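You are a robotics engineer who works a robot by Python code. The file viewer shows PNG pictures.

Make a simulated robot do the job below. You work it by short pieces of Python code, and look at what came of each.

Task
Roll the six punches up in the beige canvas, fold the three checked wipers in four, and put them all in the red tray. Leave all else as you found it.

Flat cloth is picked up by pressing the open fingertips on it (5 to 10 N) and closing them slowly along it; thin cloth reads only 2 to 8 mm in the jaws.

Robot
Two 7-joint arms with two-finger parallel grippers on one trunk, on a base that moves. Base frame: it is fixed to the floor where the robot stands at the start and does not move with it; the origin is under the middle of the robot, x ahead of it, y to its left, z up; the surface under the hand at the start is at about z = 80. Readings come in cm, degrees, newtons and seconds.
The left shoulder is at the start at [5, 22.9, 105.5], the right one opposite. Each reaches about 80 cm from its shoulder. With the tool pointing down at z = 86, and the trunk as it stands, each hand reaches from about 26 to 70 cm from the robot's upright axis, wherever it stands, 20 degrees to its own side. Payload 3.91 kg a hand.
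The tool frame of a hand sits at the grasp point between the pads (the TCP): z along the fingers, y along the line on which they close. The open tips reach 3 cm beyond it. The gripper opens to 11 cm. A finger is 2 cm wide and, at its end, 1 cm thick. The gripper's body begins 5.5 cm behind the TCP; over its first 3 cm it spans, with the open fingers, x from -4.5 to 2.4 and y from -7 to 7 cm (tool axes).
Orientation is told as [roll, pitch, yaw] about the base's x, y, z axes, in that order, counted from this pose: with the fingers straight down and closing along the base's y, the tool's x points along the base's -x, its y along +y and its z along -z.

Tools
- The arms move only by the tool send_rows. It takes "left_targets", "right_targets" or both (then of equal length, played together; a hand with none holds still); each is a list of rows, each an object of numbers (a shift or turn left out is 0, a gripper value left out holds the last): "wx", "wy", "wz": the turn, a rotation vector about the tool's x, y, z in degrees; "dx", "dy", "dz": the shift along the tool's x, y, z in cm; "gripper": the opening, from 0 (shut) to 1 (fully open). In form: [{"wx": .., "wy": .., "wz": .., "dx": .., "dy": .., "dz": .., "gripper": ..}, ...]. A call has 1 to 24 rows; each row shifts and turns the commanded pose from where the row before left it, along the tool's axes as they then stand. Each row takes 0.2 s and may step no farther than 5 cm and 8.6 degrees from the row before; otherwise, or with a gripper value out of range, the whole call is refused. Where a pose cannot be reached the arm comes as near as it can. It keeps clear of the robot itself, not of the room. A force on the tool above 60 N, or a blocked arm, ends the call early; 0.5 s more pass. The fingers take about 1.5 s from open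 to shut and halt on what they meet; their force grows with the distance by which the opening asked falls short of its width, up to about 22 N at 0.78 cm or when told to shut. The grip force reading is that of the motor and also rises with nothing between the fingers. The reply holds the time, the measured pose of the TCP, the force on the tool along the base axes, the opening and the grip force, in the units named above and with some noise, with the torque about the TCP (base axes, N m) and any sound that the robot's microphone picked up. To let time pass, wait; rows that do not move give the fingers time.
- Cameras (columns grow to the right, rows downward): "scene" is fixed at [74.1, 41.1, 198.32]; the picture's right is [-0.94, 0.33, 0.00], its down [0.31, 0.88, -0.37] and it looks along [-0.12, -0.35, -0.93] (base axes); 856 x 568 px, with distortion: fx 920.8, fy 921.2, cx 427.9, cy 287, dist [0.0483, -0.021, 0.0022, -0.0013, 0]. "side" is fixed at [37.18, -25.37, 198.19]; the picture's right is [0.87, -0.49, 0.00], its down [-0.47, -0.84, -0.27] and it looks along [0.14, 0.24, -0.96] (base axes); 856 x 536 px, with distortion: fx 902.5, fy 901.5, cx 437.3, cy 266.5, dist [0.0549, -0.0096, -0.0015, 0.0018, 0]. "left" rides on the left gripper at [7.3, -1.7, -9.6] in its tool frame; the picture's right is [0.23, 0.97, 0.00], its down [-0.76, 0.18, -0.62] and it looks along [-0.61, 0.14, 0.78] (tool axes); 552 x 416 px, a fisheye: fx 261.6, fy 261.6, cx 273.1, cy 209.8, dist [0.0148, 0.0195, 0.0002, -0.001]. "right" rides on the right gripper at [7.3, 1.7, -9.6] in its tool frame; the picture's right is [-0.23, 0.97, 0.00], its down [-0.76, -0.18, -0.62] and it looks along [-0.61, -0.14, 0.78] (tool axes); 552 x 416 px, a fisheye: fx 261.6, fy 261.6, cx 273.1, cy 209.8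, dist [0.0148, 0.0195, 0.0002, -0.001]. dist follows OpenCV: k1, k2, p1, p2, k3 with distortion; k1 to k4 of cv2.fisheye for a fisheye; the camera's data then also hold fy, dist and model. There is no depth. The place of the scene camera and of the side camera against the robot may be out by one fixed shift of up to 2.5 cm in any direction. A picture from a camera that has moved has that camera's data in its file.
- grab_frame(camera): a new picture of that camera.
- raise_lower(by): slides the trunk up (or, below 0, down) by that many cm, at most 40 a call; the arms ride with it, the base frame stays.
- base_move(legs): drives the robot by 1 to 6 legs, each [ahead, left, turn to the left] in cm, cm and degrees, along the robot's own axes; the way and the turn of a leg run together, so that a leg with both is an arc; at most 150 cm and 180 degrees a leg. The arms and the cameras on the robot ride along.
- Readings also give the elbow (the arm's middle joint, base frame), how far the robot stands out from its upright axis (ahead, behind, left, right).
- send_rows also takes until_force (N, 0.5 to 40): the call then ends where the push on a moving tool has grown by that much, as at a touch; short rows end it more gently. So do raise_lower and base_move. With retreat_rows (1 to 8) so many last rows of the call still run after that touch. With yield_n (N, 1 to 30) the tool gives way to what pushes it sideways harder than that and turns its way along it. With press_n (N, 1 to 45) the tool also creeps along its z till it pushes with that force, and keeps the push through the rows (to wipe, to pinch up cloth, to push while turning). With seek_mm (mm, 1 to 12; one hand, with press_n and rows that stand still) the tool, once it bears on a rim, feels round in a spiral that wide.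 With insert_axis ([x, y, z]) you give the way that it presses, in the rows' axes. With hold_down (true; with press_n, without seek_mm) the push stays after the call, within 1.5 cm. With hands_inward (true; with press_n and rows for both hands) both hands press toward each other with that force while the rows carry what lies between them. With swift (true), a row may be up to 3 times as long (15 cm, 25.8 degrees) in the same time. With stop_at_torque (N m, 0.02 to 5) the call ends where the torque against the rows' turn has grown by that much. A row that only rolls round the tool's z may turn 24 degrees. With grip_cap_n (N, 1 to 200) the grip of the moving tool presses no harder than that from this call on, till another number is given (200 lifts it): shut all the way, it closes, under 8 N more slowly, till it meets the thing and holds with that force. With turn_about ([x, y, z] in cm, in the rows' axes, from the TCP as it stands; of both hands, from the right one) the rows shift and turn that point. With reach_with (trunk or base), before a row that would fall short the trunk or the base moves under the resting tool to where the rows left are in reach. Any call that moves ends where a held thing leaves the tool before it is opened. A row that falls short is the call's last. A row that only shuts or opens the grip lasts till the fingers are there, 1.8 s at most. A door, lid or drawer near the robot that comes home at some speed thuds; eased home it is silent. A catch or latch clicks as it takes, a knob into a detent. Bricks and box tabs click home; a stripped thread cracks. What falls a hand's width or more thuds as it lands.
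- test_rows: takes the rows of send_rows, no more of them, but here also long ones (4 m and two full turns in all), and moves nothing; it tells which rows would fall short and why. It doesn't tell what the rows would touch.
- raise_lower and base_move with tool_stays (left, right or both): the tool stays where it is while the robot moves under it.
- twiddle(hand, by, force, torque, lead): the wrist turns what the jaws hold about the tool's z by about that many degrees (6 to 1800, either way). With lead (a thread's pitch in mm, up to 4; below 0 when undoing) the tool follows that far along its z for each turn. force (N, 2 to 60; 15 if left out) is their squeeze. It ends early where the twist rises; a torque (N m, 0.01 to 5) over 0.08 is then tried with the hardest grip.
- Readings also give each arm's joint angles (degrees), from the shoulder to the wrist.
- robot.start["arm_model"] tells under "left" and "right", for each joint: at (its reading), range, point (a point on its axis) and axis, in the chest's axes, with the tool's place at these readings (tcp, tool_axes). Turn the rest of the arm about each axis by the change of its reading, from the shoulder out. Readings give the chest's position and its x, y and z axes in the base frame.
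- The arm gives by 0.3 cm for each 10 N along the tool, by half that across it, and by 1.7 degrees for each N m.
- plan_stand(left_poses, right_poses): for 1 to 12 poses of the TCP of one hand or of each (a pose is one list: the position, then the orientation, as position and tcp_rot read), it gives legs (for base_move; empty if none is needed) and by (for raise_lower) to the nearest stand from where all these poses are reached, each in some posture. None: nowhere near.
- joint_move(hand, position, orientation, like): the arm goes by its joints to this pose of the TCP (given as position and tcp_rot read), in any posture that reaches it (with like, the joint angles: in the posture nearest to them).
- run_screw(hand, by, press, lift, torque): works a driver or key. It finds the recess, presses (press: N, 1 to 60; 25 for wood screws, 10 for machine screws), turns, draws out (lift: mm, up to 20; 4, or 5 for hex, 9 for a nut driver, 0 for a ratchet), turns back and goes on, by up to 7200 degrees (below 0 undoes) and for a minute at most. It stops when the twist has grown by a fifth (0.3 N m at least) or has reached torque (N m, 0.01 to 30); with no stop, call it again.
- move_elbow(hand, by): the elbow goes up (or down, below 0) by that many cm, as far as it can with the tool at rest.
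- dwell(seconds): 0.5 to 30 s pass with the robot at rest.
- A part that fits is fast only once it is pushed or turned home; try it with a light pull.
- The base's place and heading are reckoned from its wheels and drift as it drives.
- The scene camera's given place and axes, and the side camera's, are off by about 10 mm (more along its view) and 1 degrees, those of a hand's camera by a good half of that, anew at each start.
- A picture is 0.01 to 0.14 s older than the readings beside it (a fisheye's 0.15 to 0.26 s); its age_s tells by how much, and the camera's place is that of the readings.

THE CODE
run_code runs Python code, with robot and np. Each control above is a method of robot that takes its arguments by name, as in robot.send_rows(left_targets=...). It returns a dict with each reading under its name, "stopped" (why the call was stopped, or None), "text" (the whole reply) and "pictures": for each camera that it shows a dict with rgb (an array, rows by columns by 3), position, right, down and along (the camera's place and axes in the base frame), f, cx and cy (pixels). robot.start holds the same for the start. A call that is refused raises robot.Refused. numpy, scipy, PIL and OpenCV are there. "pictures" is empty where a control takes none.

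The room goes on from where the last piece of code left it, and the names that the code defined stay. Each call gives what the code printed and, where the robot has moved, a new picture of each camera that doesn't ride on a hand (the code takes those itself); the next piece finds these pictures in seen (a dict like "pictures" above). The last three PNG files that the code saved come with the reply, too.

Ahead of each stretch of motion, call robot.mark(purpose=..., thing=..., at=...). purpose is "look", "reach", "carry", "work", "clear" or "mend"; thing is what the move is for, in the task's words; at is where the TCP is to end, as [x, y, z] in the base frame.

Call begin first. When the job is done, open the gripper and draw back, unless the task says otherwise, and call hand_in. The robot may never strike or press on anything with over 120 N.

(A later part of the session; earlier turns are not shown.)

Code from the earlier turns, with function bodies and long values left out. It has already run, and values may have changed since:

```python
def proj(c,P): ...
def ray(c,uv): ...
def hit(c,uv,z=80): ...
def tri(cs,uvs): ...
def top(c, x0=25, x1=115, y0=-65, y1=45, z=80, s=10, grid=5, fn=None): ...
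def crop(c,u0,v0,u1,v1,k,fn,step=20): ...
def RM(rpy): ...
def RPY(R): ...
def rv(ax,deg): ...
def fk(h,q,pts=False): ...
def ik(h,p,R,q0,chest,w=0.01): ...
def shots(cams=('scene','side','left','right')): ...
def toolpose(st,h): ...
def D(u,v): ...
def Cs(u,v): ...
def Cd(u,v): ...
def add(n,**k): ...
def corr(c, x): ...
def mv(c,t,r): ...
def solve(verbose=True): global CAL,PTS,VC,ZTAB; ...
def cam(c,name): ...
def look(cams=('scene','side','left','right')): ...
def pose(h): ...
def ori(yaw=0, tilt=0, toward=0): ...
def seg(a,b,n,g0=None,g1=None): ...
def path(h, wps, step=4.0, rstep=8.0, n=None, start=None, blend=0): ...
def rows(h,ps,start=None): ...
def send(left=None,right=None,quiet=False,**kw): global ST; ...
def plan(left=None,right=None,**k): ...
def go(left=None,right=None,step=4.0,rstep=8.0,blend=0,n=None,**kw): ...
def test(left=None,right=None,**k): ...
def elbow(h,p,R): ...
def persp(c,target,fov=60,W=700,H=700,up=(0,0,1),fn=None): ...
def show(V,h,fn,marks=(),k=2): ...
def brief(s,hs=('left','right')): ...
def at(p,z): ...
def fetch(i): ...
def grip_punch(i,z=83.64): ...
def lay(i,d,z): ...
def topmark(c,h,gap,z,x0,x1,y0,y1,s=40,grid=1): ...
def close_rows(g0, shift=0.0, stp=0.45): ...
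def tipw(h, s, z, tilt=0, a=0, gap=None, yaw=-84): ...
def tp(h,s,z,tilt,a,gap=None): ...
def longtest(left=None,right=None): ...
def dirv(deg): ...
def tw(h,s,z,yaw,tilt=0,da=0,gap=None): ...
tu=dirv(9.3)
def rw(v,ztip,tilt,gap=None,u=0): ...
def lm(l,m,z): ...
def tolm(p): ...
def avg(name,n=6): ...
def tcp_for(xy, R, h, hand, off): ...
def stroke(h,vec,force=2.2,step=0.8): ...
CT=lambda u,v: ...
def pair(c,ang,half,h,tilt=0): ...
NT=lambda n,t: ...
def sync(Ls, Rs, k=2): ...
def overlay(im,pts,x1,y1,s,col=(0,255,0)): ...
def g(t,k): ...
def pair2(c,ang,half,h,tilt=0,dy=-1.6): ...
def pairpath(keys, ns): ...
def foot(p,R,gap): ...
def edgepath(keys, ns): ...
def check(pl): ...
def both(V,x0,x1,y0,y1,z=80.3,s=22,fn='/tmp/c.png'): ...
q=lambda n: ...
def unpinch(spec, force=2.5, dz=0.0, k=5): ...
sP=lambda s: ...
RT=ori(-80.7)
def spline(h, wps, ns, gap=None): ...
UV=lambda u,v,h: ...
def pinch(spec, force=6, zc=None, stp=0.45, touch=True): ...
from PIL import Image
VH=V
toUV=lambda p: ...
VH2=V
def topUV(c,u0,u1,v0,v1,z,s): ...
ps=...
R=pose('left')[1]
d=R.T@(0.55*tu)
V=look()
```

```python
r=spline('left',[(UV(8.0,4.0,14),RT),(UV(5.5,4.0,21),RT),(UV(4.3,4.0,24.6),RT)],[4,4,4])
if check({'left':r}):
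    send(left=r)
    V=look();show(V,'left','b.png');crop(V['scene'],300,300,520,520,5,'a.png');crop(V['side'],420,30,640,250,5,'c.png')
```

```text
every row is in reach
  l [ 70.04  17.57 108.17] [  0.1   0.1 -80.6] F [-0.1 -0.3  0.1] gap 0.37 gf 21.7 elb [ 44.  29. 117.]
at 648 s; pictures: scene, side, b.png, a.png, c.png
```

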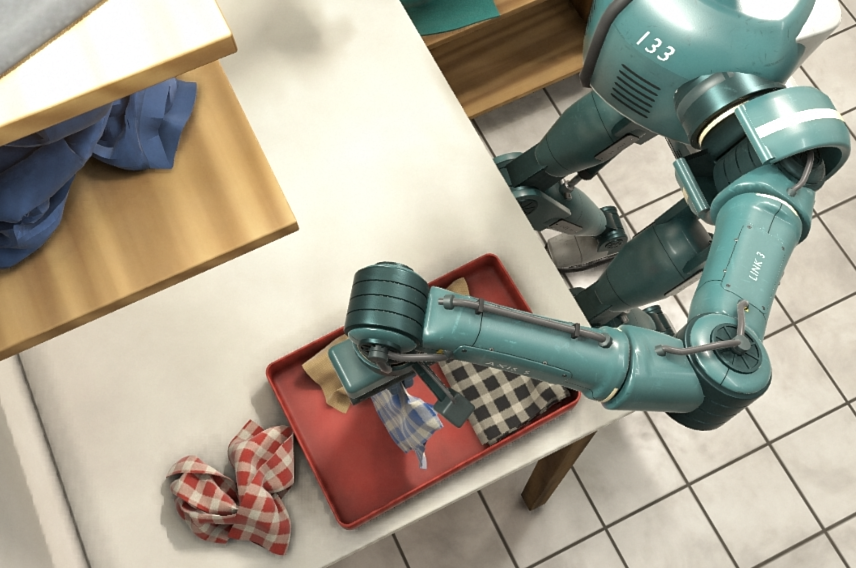

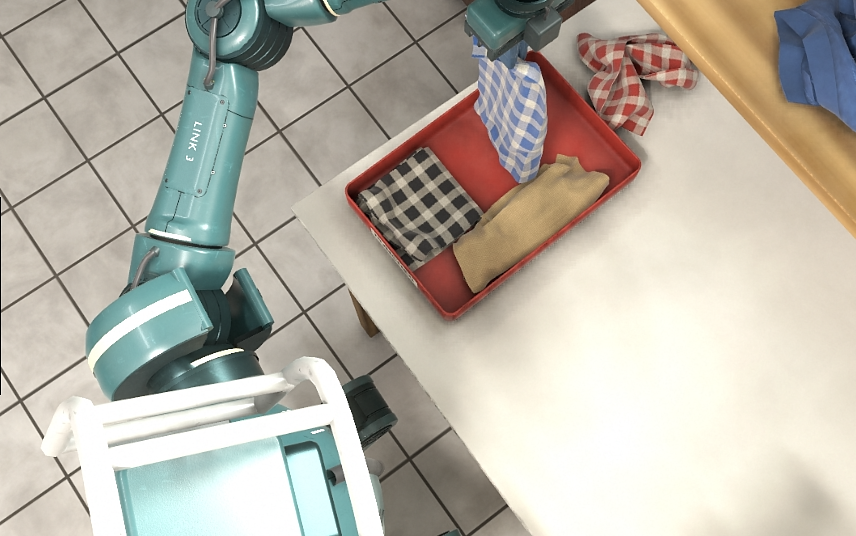

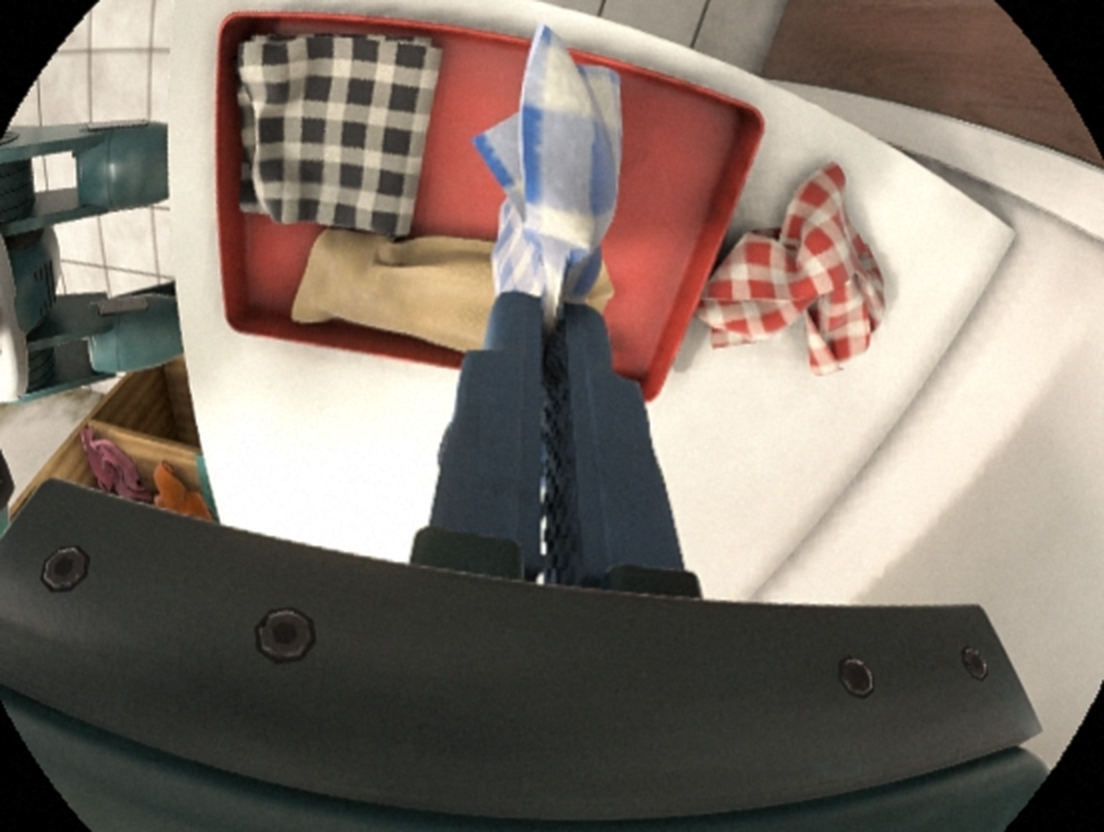

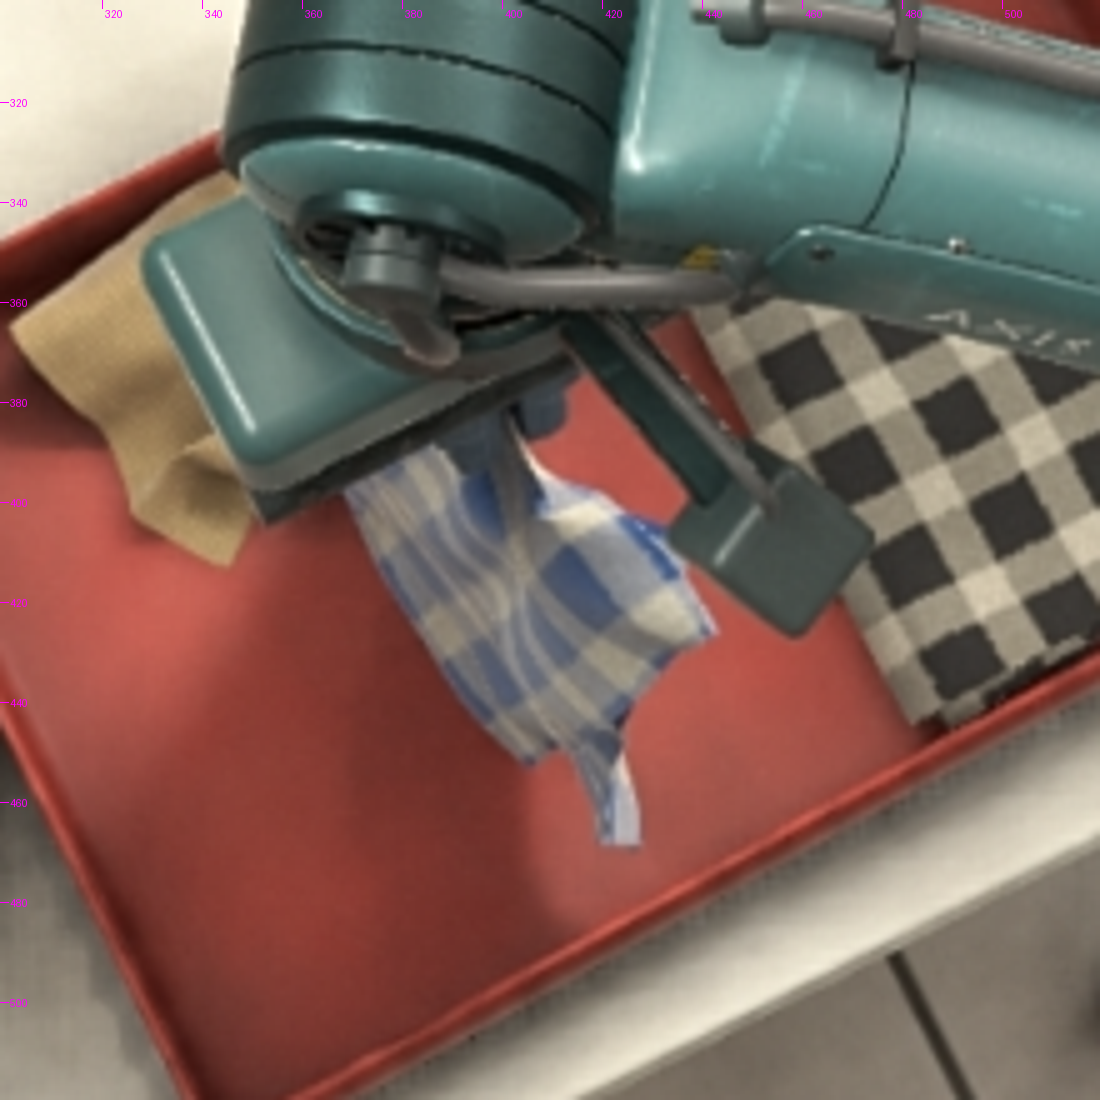

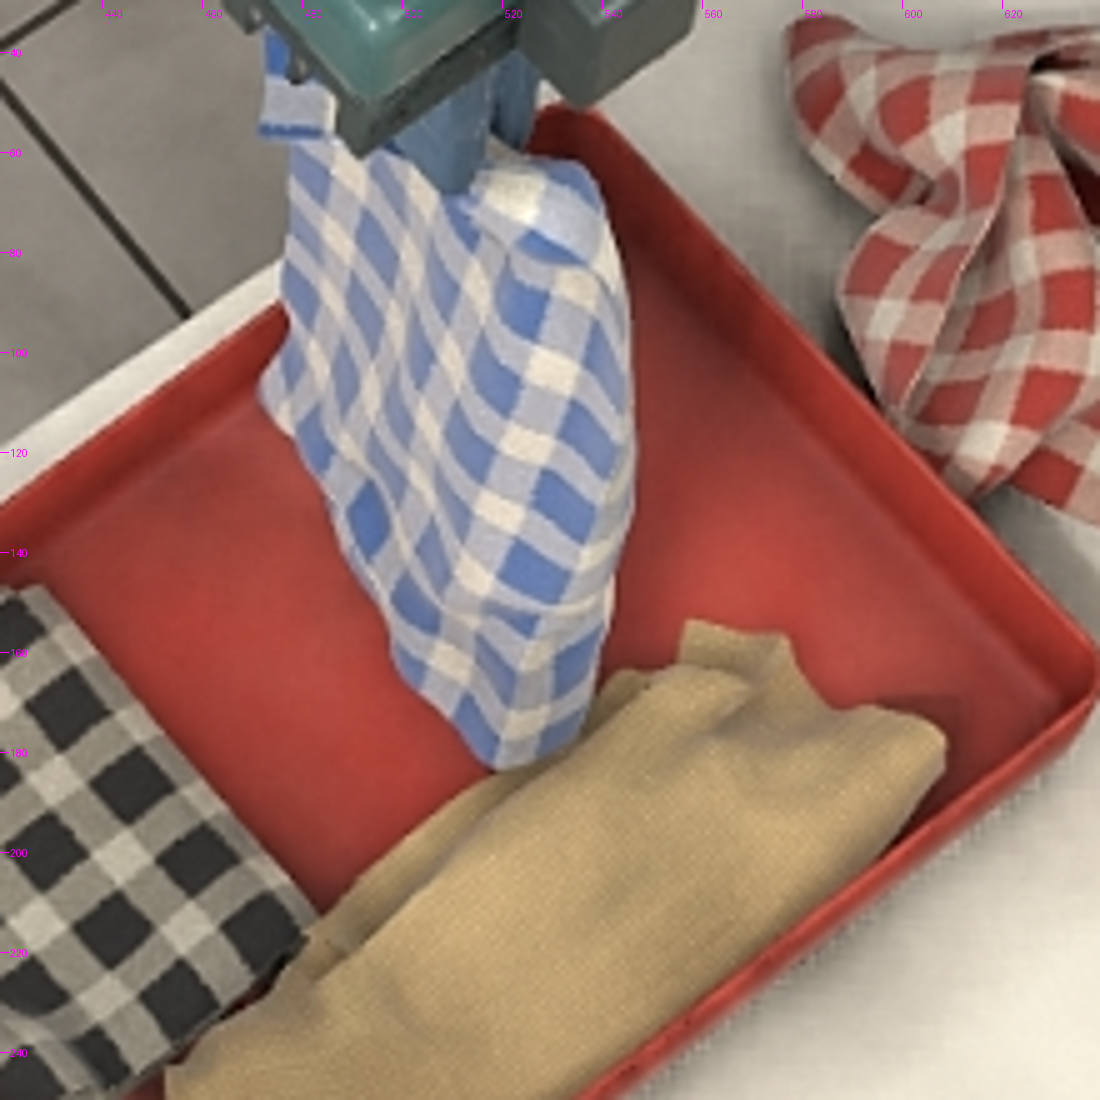

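```python
p,e=tri([V['scene'],V['side']],[(427,468),(471.5,108)]);print(toUV(p),p[2],e)
p,e=tri([V['scene'],V['side'],V['left']],[(443,426),(474,30),(272,13)]);print('top corner',toUV(p),p[2],e)
p,e=tri([V['side'],V['left']],[(471.5,56),(237,70)]);print('2nd corner',toUV(p),p[2],e)
print([ (z,toUV(hit(V['side'],[(519,183)],z)[0]),toUV(hit(V['side'],[(535,177)],z)[0])) for z in(81,82,83,84)])
```

```text
[4.4 9.6] 83.06702453402036 [0.06692169801375791, 0.06692169801375848]
top corner [ 2.8 10. ] 104.68318243498135 [0.4186352077867414, 0.8193197069748145, 0.5979005410428905]
2nd corner [1.7 7.7] 102.88186392624443 [0.012681528697396487, 0.012681528697378552]
[(81, array([ 3. , -2.5]), array([ 5.3, -3.2])), (82, array([ 2.6, -2.7]), array([ 4.9, -3.4])), (83, array([ 2.3, -3. ]), array([ 4.6, -3.7])), (84, array([ 2. , -3.2]), array([ 4.2, -3.9]))]
at 648 s; pictures: none, as the robot has not moved
```

```python
v0=3.9
r=spline('left',[(UV(0.6,v0,22.6),RT),(UV(2.6,v0,21.0),RT),(UV(9.5,v0,16.2),ori(-80.7,3,9.3)),(UV(16.6,v0,10.4),ori(-80.7,8,9.3))],[4,3,6,6])
robot.mark(purpose='work',thing='blue checked wiper',at=[round(float(x),1) for x in UV(16.6,v0,10.4)])
if check({'left':r}):
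    send(left=r)
    V=look();show(V,'left','b.png');Image.fromarray(np.hstack([topUV(V[k],-6,20,-8,13,80.7,34) for k in('side','scene')])).save('a.png')
```

```text
every row is in reach
  l [82.26 19.36 93.9 ] [  7.8  -0.1 -80.5] F [-0.4 -0.5  0.3] gap 0.37 gf 21.9 elb [ 50.  24. 111.]
at 653 s; pictures: scene, side, b.png, a.png
```

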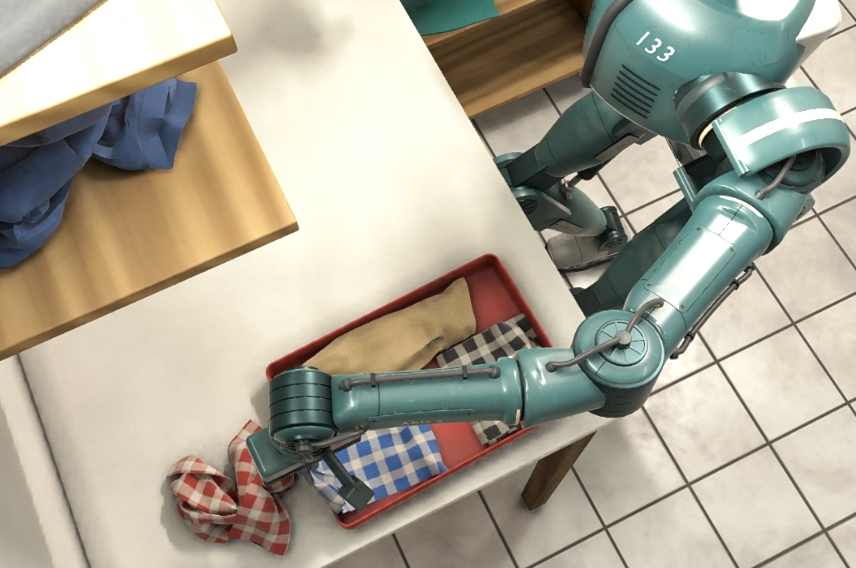

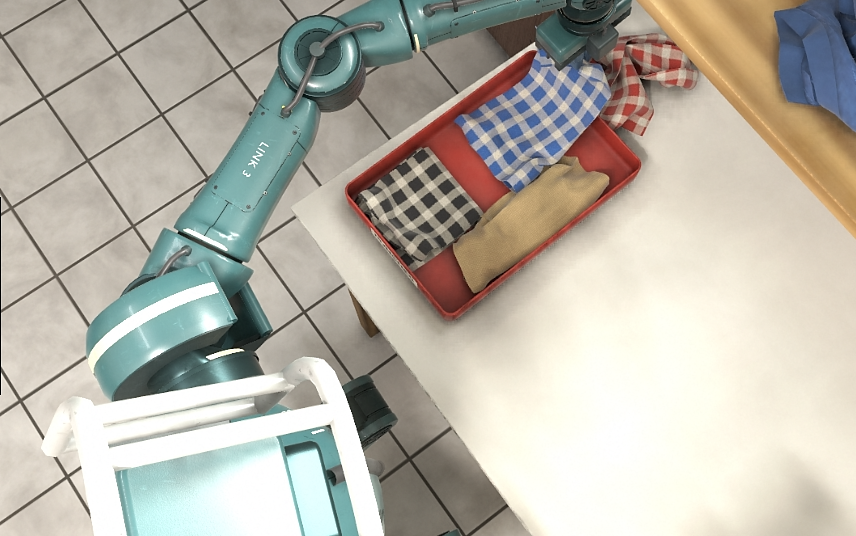

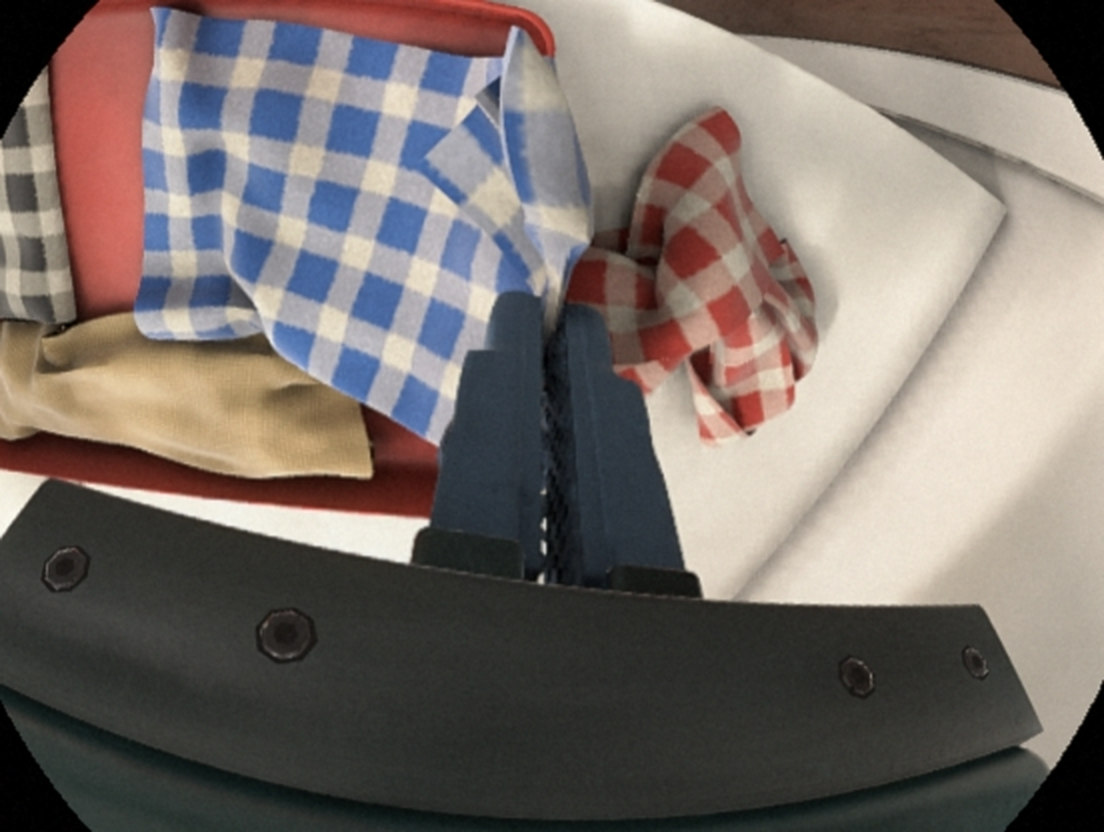

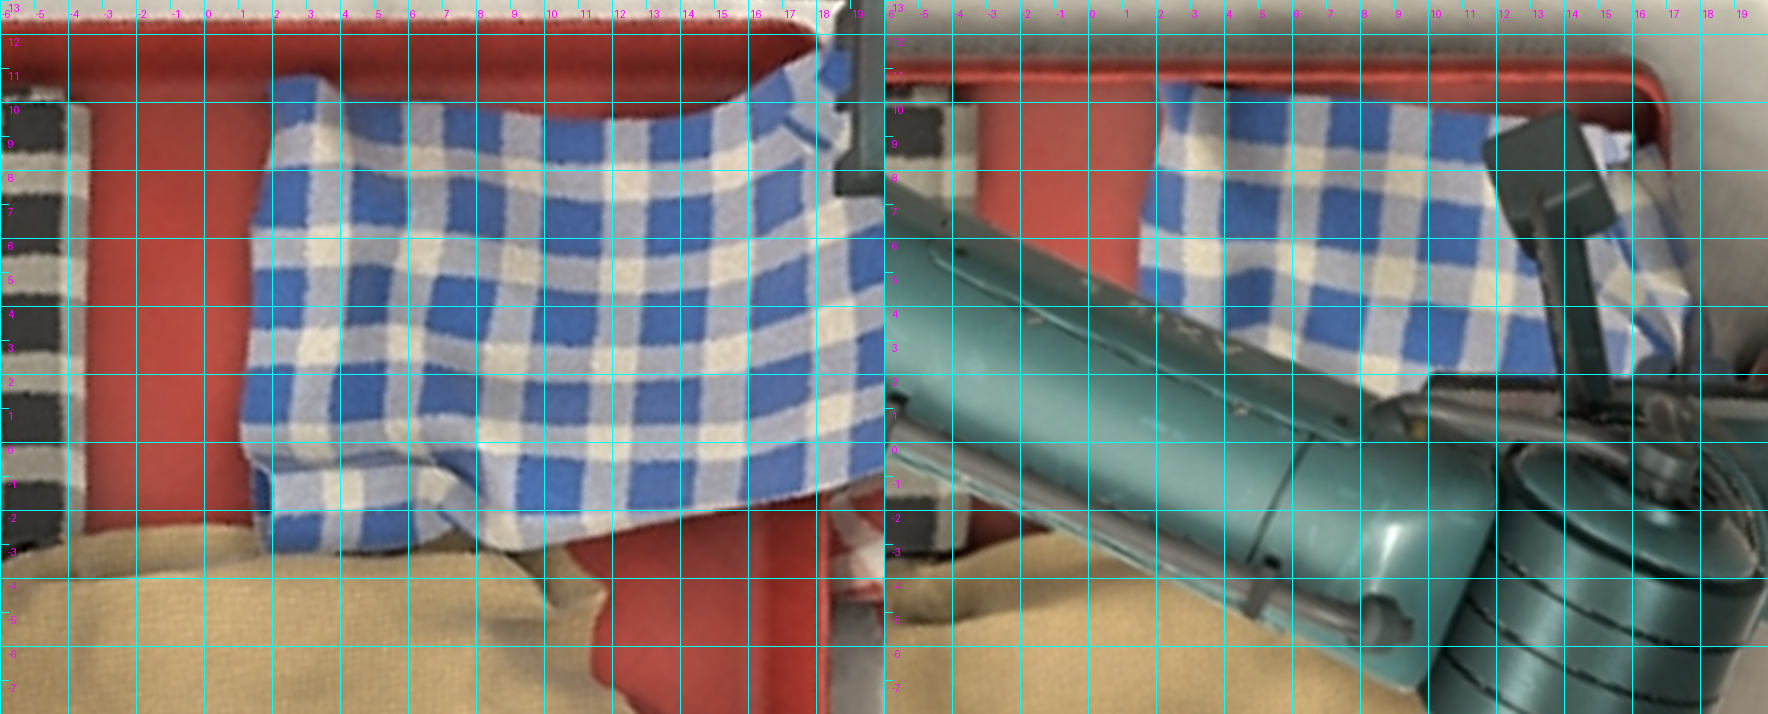

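```python
r=spline('left',[(UV(13.2,v0,10.5),ori(-80.7,4,9.3)),(UV(9.8,v0,9.3),RT),(UV(6.8,v0,6.6),RT),(UV(5.0,v0,3.9),RT)],[3,3,4,4])
robot.mark(purpose='work',thing='blue checked wiper',at=[round(float(x),1) for x in UV(5.3,v0,0.9)])
if check({'left':r}):
    send(left=r)
    V=look();show(V,'left','b.png');Image.fromarray(np.hstack([topUV(V[k],-6,20,-8,13,80.9,34) for k in('side','scene')])).save('a.png')
```

```text
every row is in reach
  l [70.85 17.61 87.54] [  0.   -0.3 -80.7] F [ 0.2 -0.3  0.3] gap 0.37 gf 21.7 elb [ 44.  32. 109.]
at 656 s; pictures: scene, side, b.png, a.png
```

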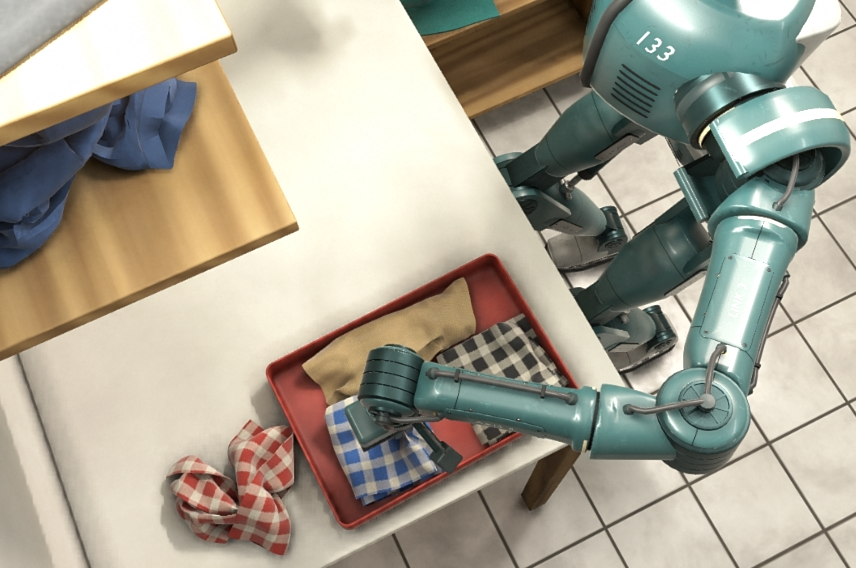

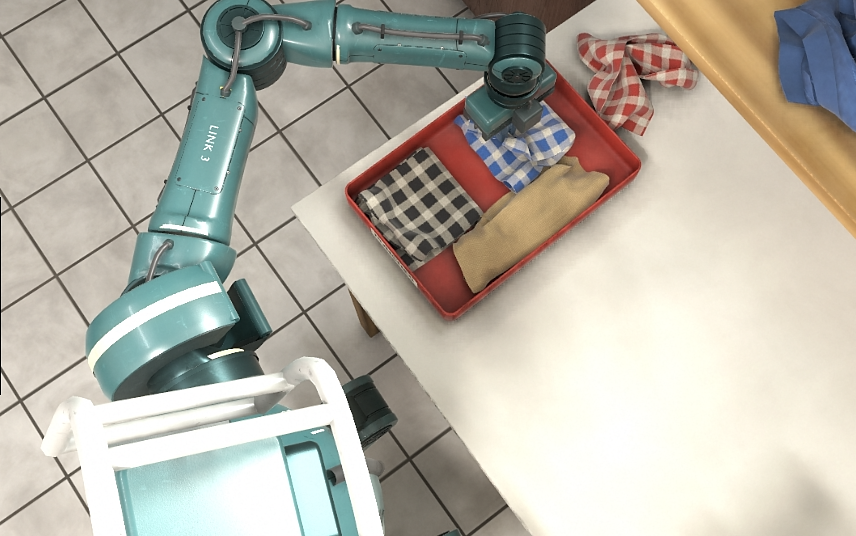

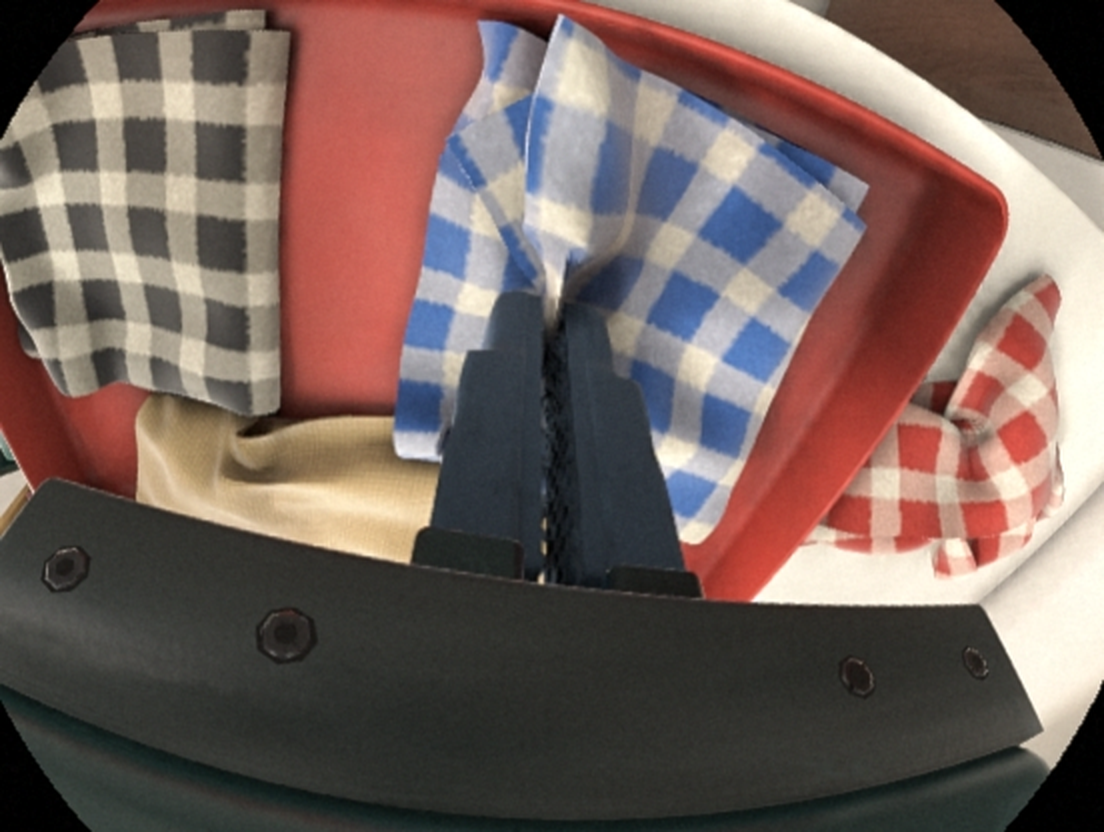

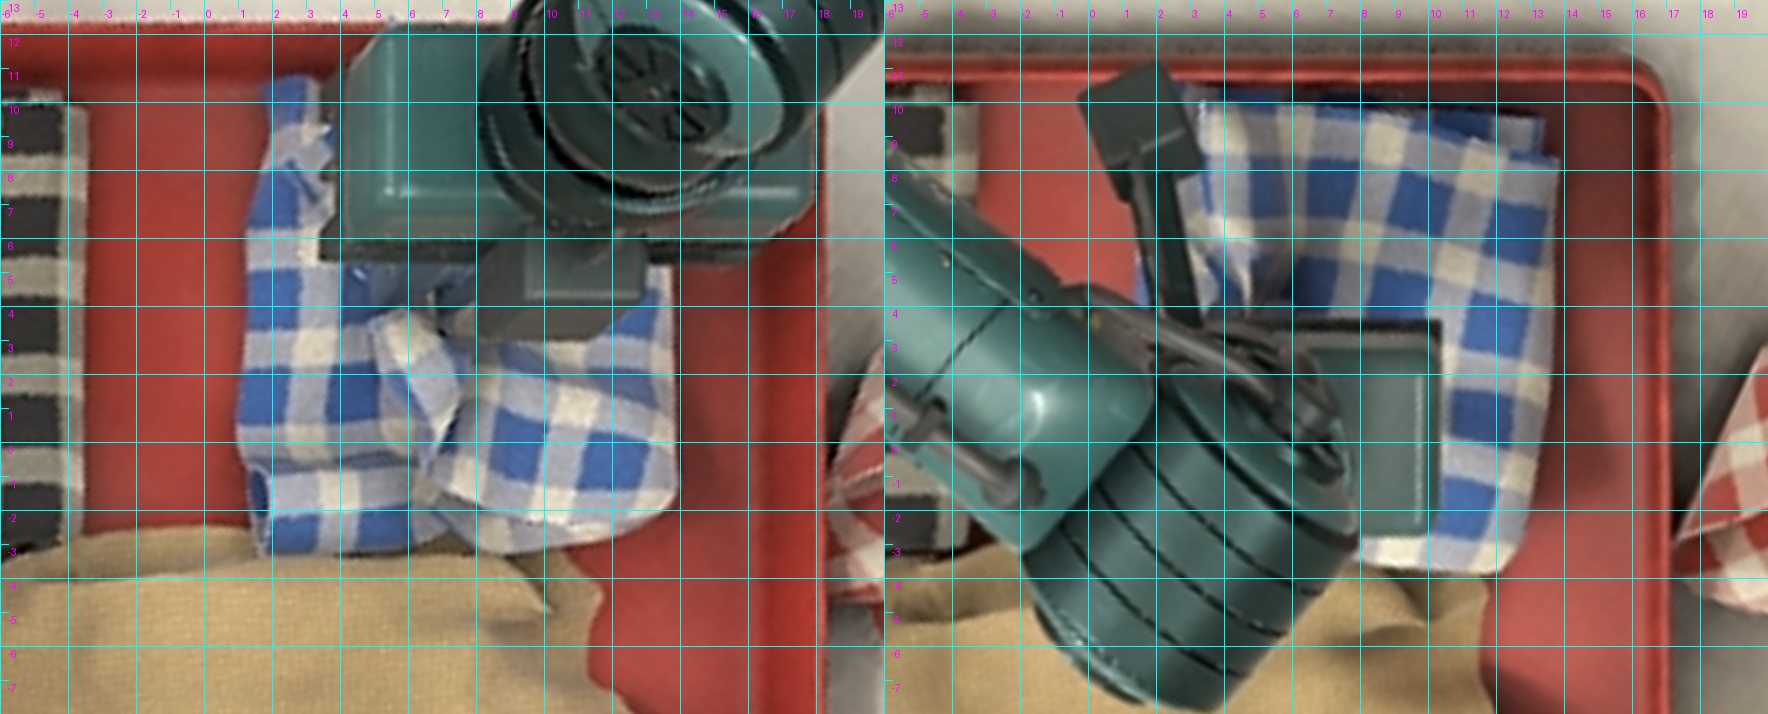

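```python
go(left=[(UV(5.4,v0,1.6),RT),(UV(5.5,v0,0.5),RT)],step=0.6,until_force=2.5)
robot.mark(purpose='clear',thing='blue checked wiper',at=[round(float(x),1) for x in UV(3.7,v0,0.6)])
unpinch({'left':(4.0,-1.8*tu)},force=3,dz=0.0)
V=look();show(V,'left','b.png');crop(V['side'],430,80,600,200,7,'a.png')
```

```text
l [71.21 17.6  84.83] [  0.2   0.1 -80.8] F [-0.5 -0.3  2.2] gap 0.37 gf 22.3 elb [ 45.  31. 108.]
  ! stopped in row 6 (left hand): the force on the tool changed by as much as was asked; the commanded pose now lies on the row's line, as far along as the tool got ["stopped in row 6 (left hand): the force on the tool changed by as much as was asked; the commanded pose now lies on the row's line, as far along as the tool got"]
  l [69.39 17.32 84.75] [  0.3   0.2 -80.8] F [-0.1 -0.4  0.8] gap 4.03 gf 0.0 elb [ 44.  32. 108.]
at 660 s; pictures: scene, side, b.png, a.png
```

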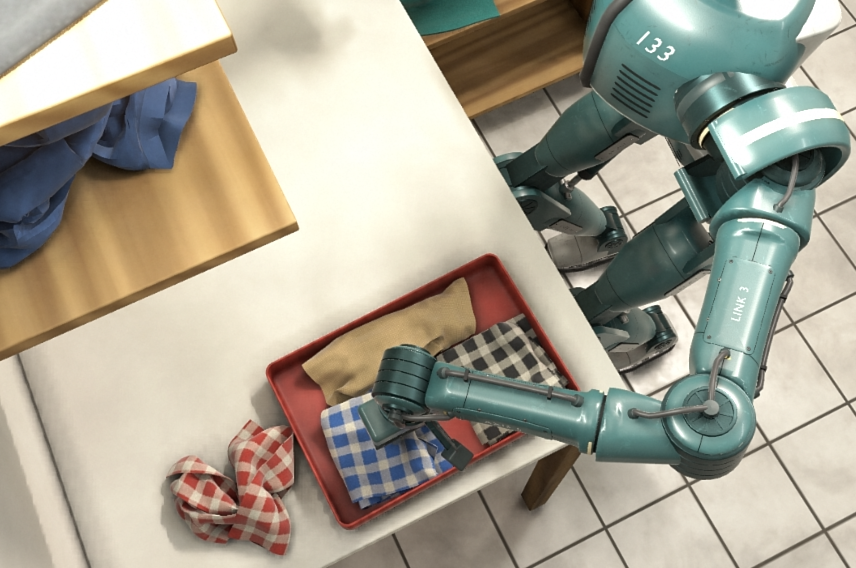

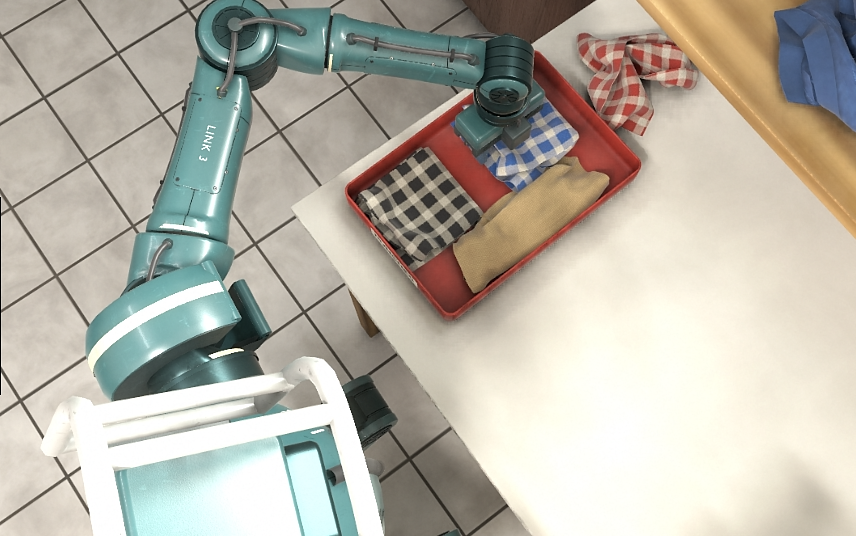

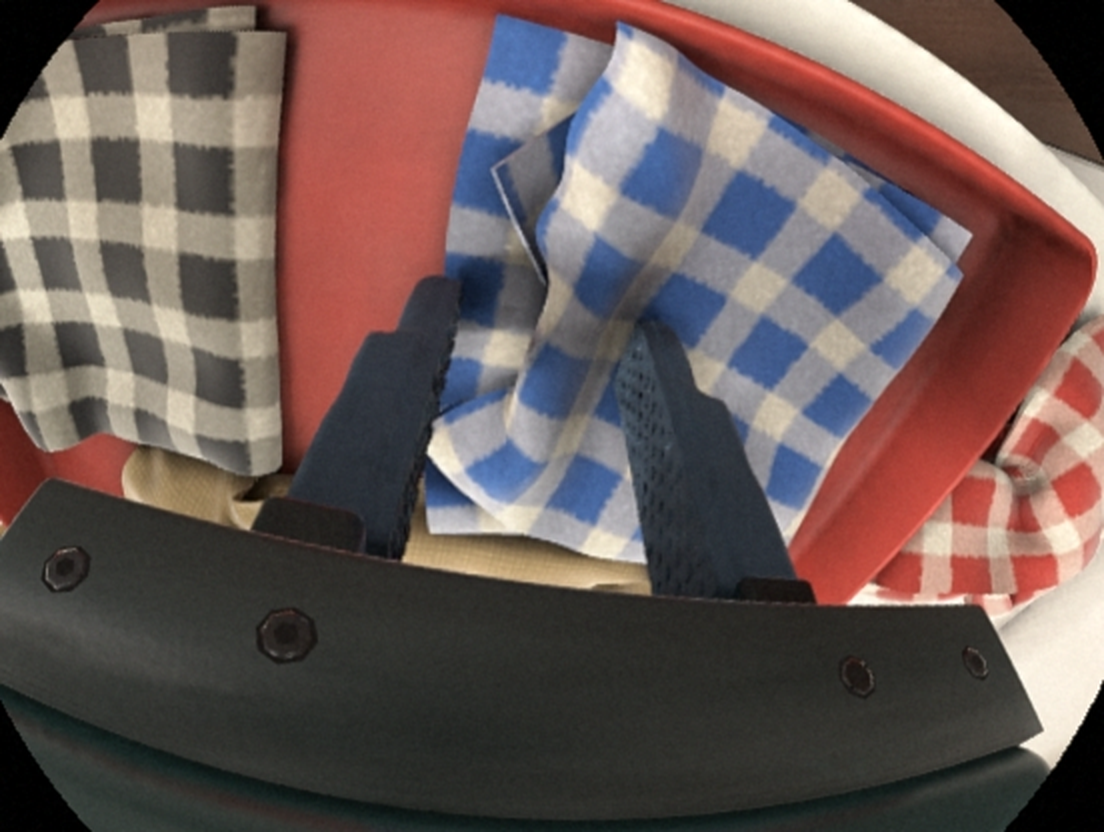

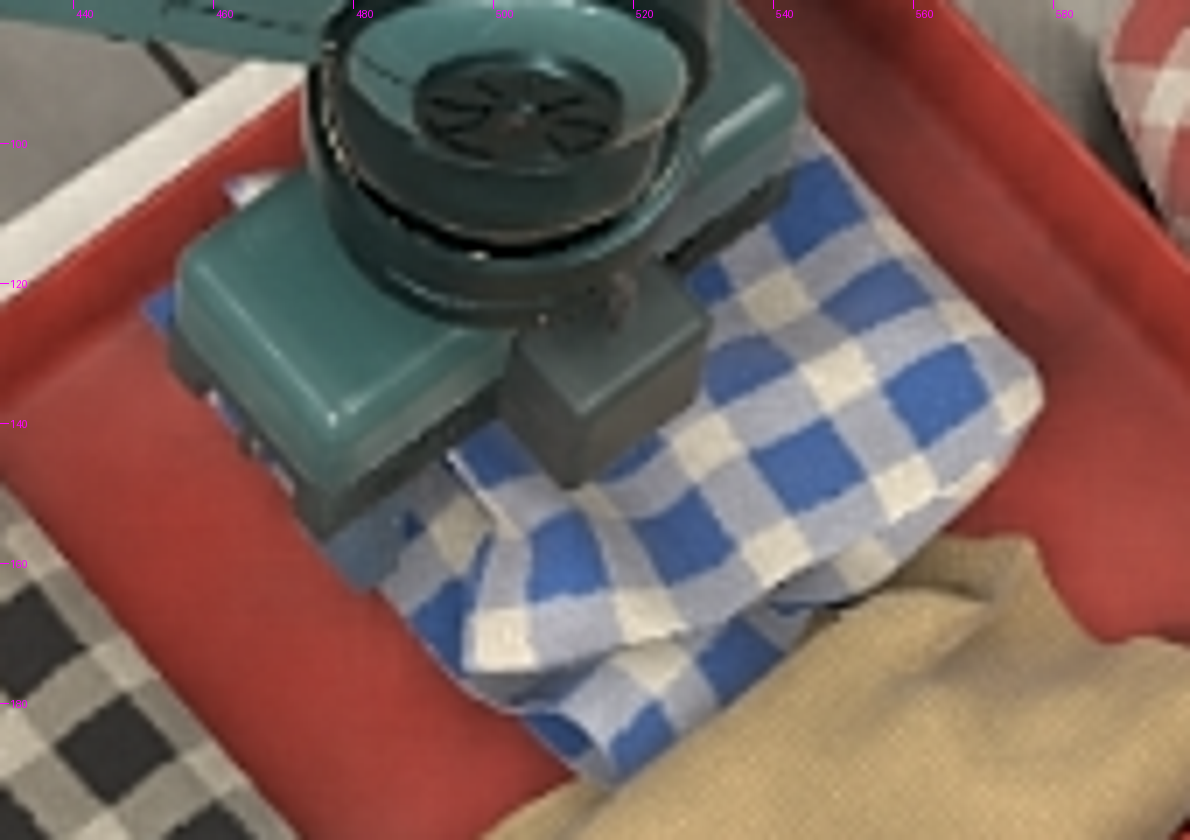

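```python
robot.mark(purpose='work',thing='blue checked wiper',at=[round(float(x),1) for x in UV(0.9,v0,1.1)])
go(left=[(UV(2.4,v0,1.25),RT),(UV(0.9,v0,1.05),RT)],step=0.6)
V=look(('left',));show(V,'left','b.png')
robot.mark(purpose='clear',thing='blue checked wiper',at=[round(float(x),1) for x in UV(1.5,v0,9)])
go(left=[(UV(0.7,v0,4),RT),(UV(1.5,v0,9),RT)],step=2.0,blend=1)
V=look();show(V,'left','c.png');Image.fromarray(np.hstack([topUV(V[k],-6,20,-8,13,81.2,34) for k in('side','scene')])).save('a.png')
```

```text
l [66.85 16.93 84.71] [ -0.4   0.  -80.7] F [ 0.2 -0.2  0.3] gap 4.03 gf 0.4 elb [ 42.  33. 108.]
  l [67.29 16.95 92.57] [  0.3   0.  -80.7] F [-0.1 -0.3  0. ] gap 4.03 gf 0.0 elb [ 42.  33. 110.]
at 663 s; pictures: scene, side, b.png, c.png, a.png
```

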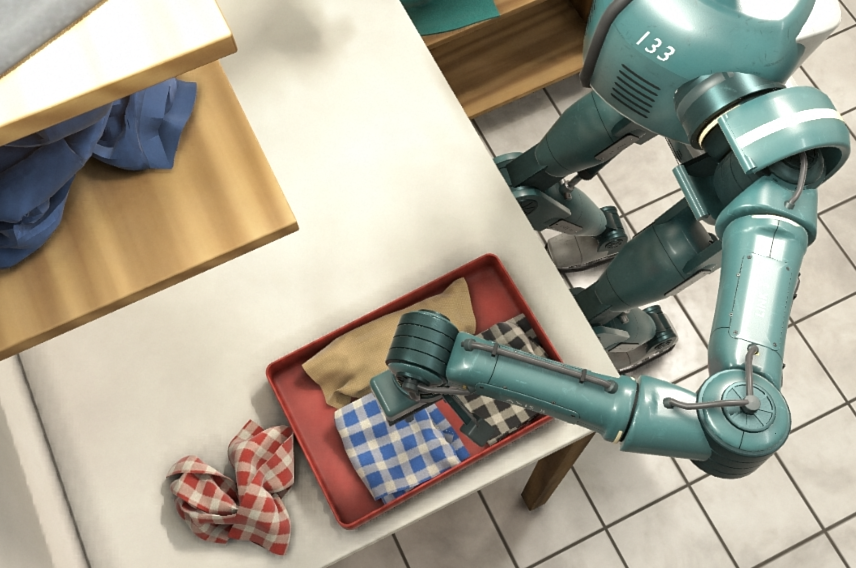

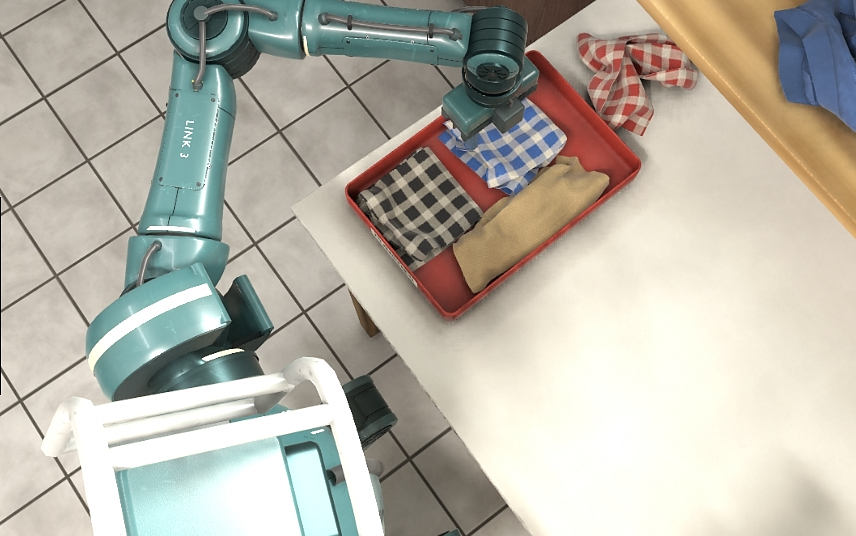

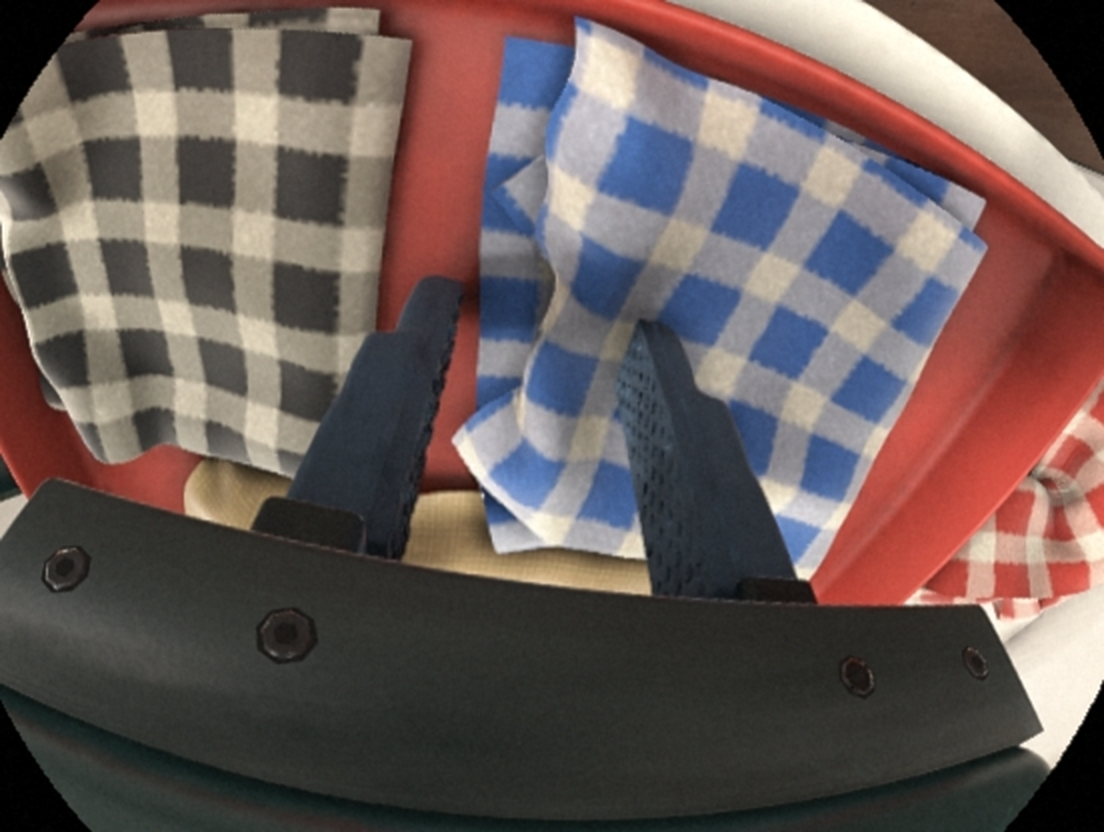

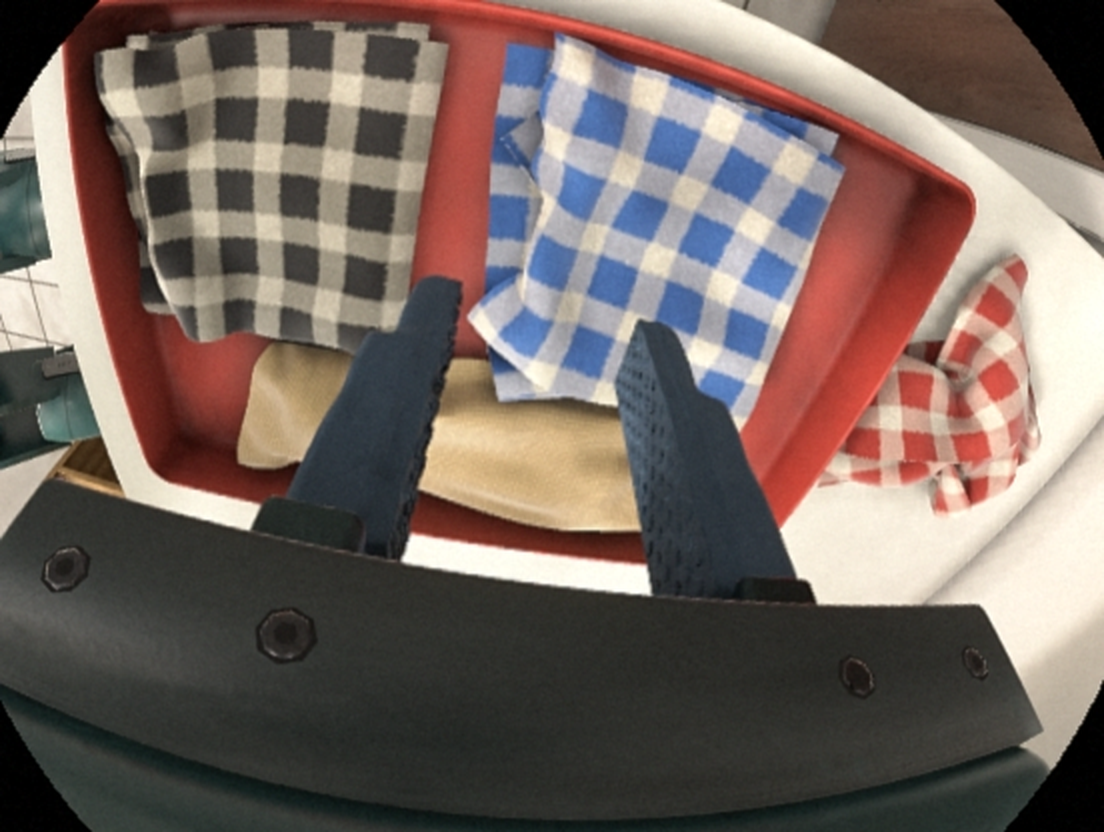

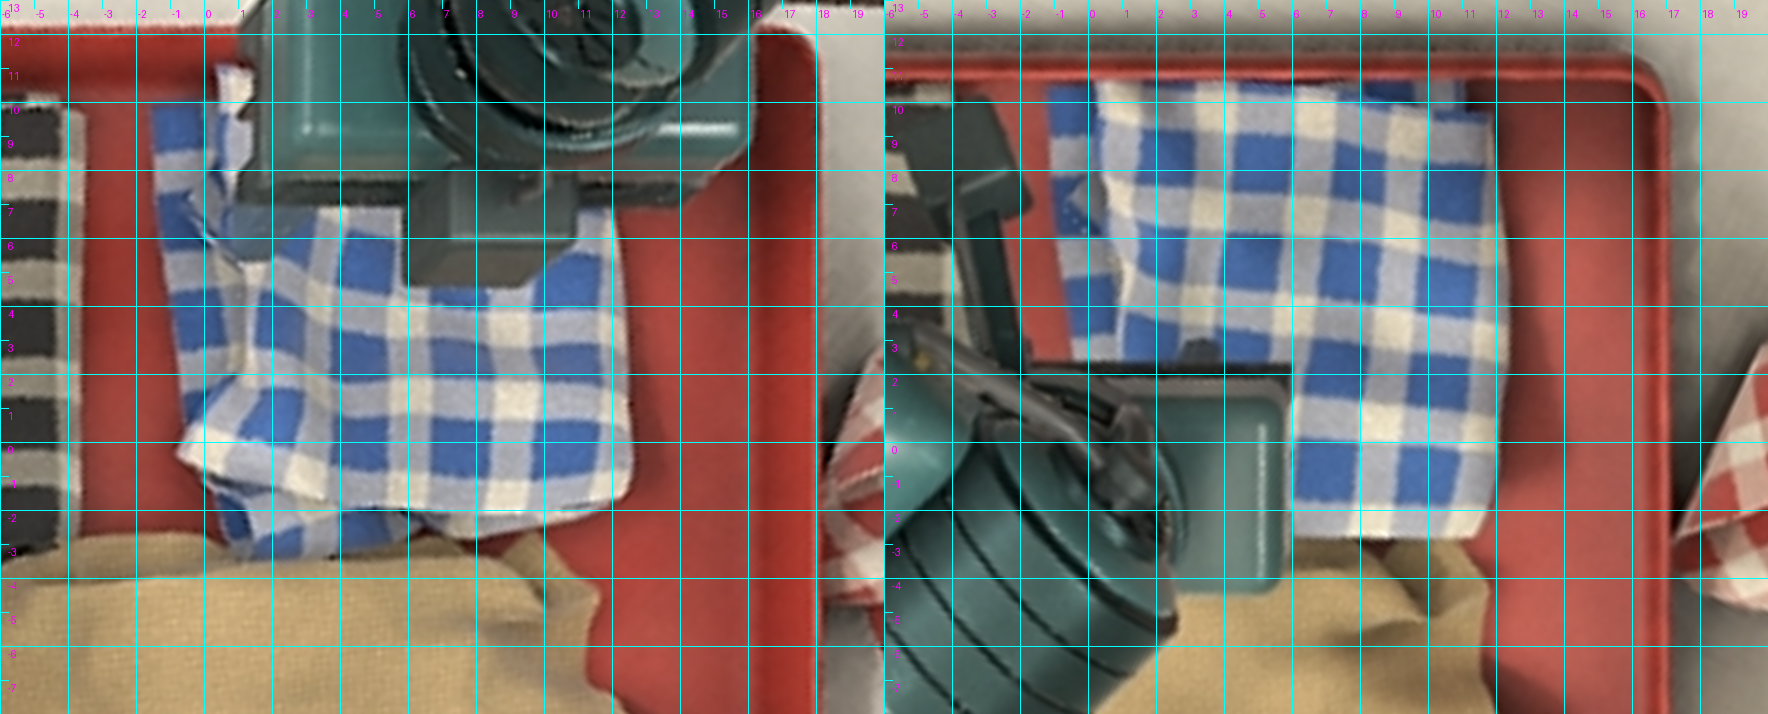

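```python
cs=avg('side',8);cc=avg('scene',8)
Image.fromarray(np.hstack([top(c,x0=82,x1=104,y0=6,y1=29,z=81.5,s=40,grid=2) for c in(cs,cc)])).save('a.png')
crop(VH2['left'],290,50,460,270,5.5,'b.png')
crop(VH['left'],355,75,470,200,8,'c.png')
```

```text
at 663 s; pictures: a.png, b.png, c.png
```

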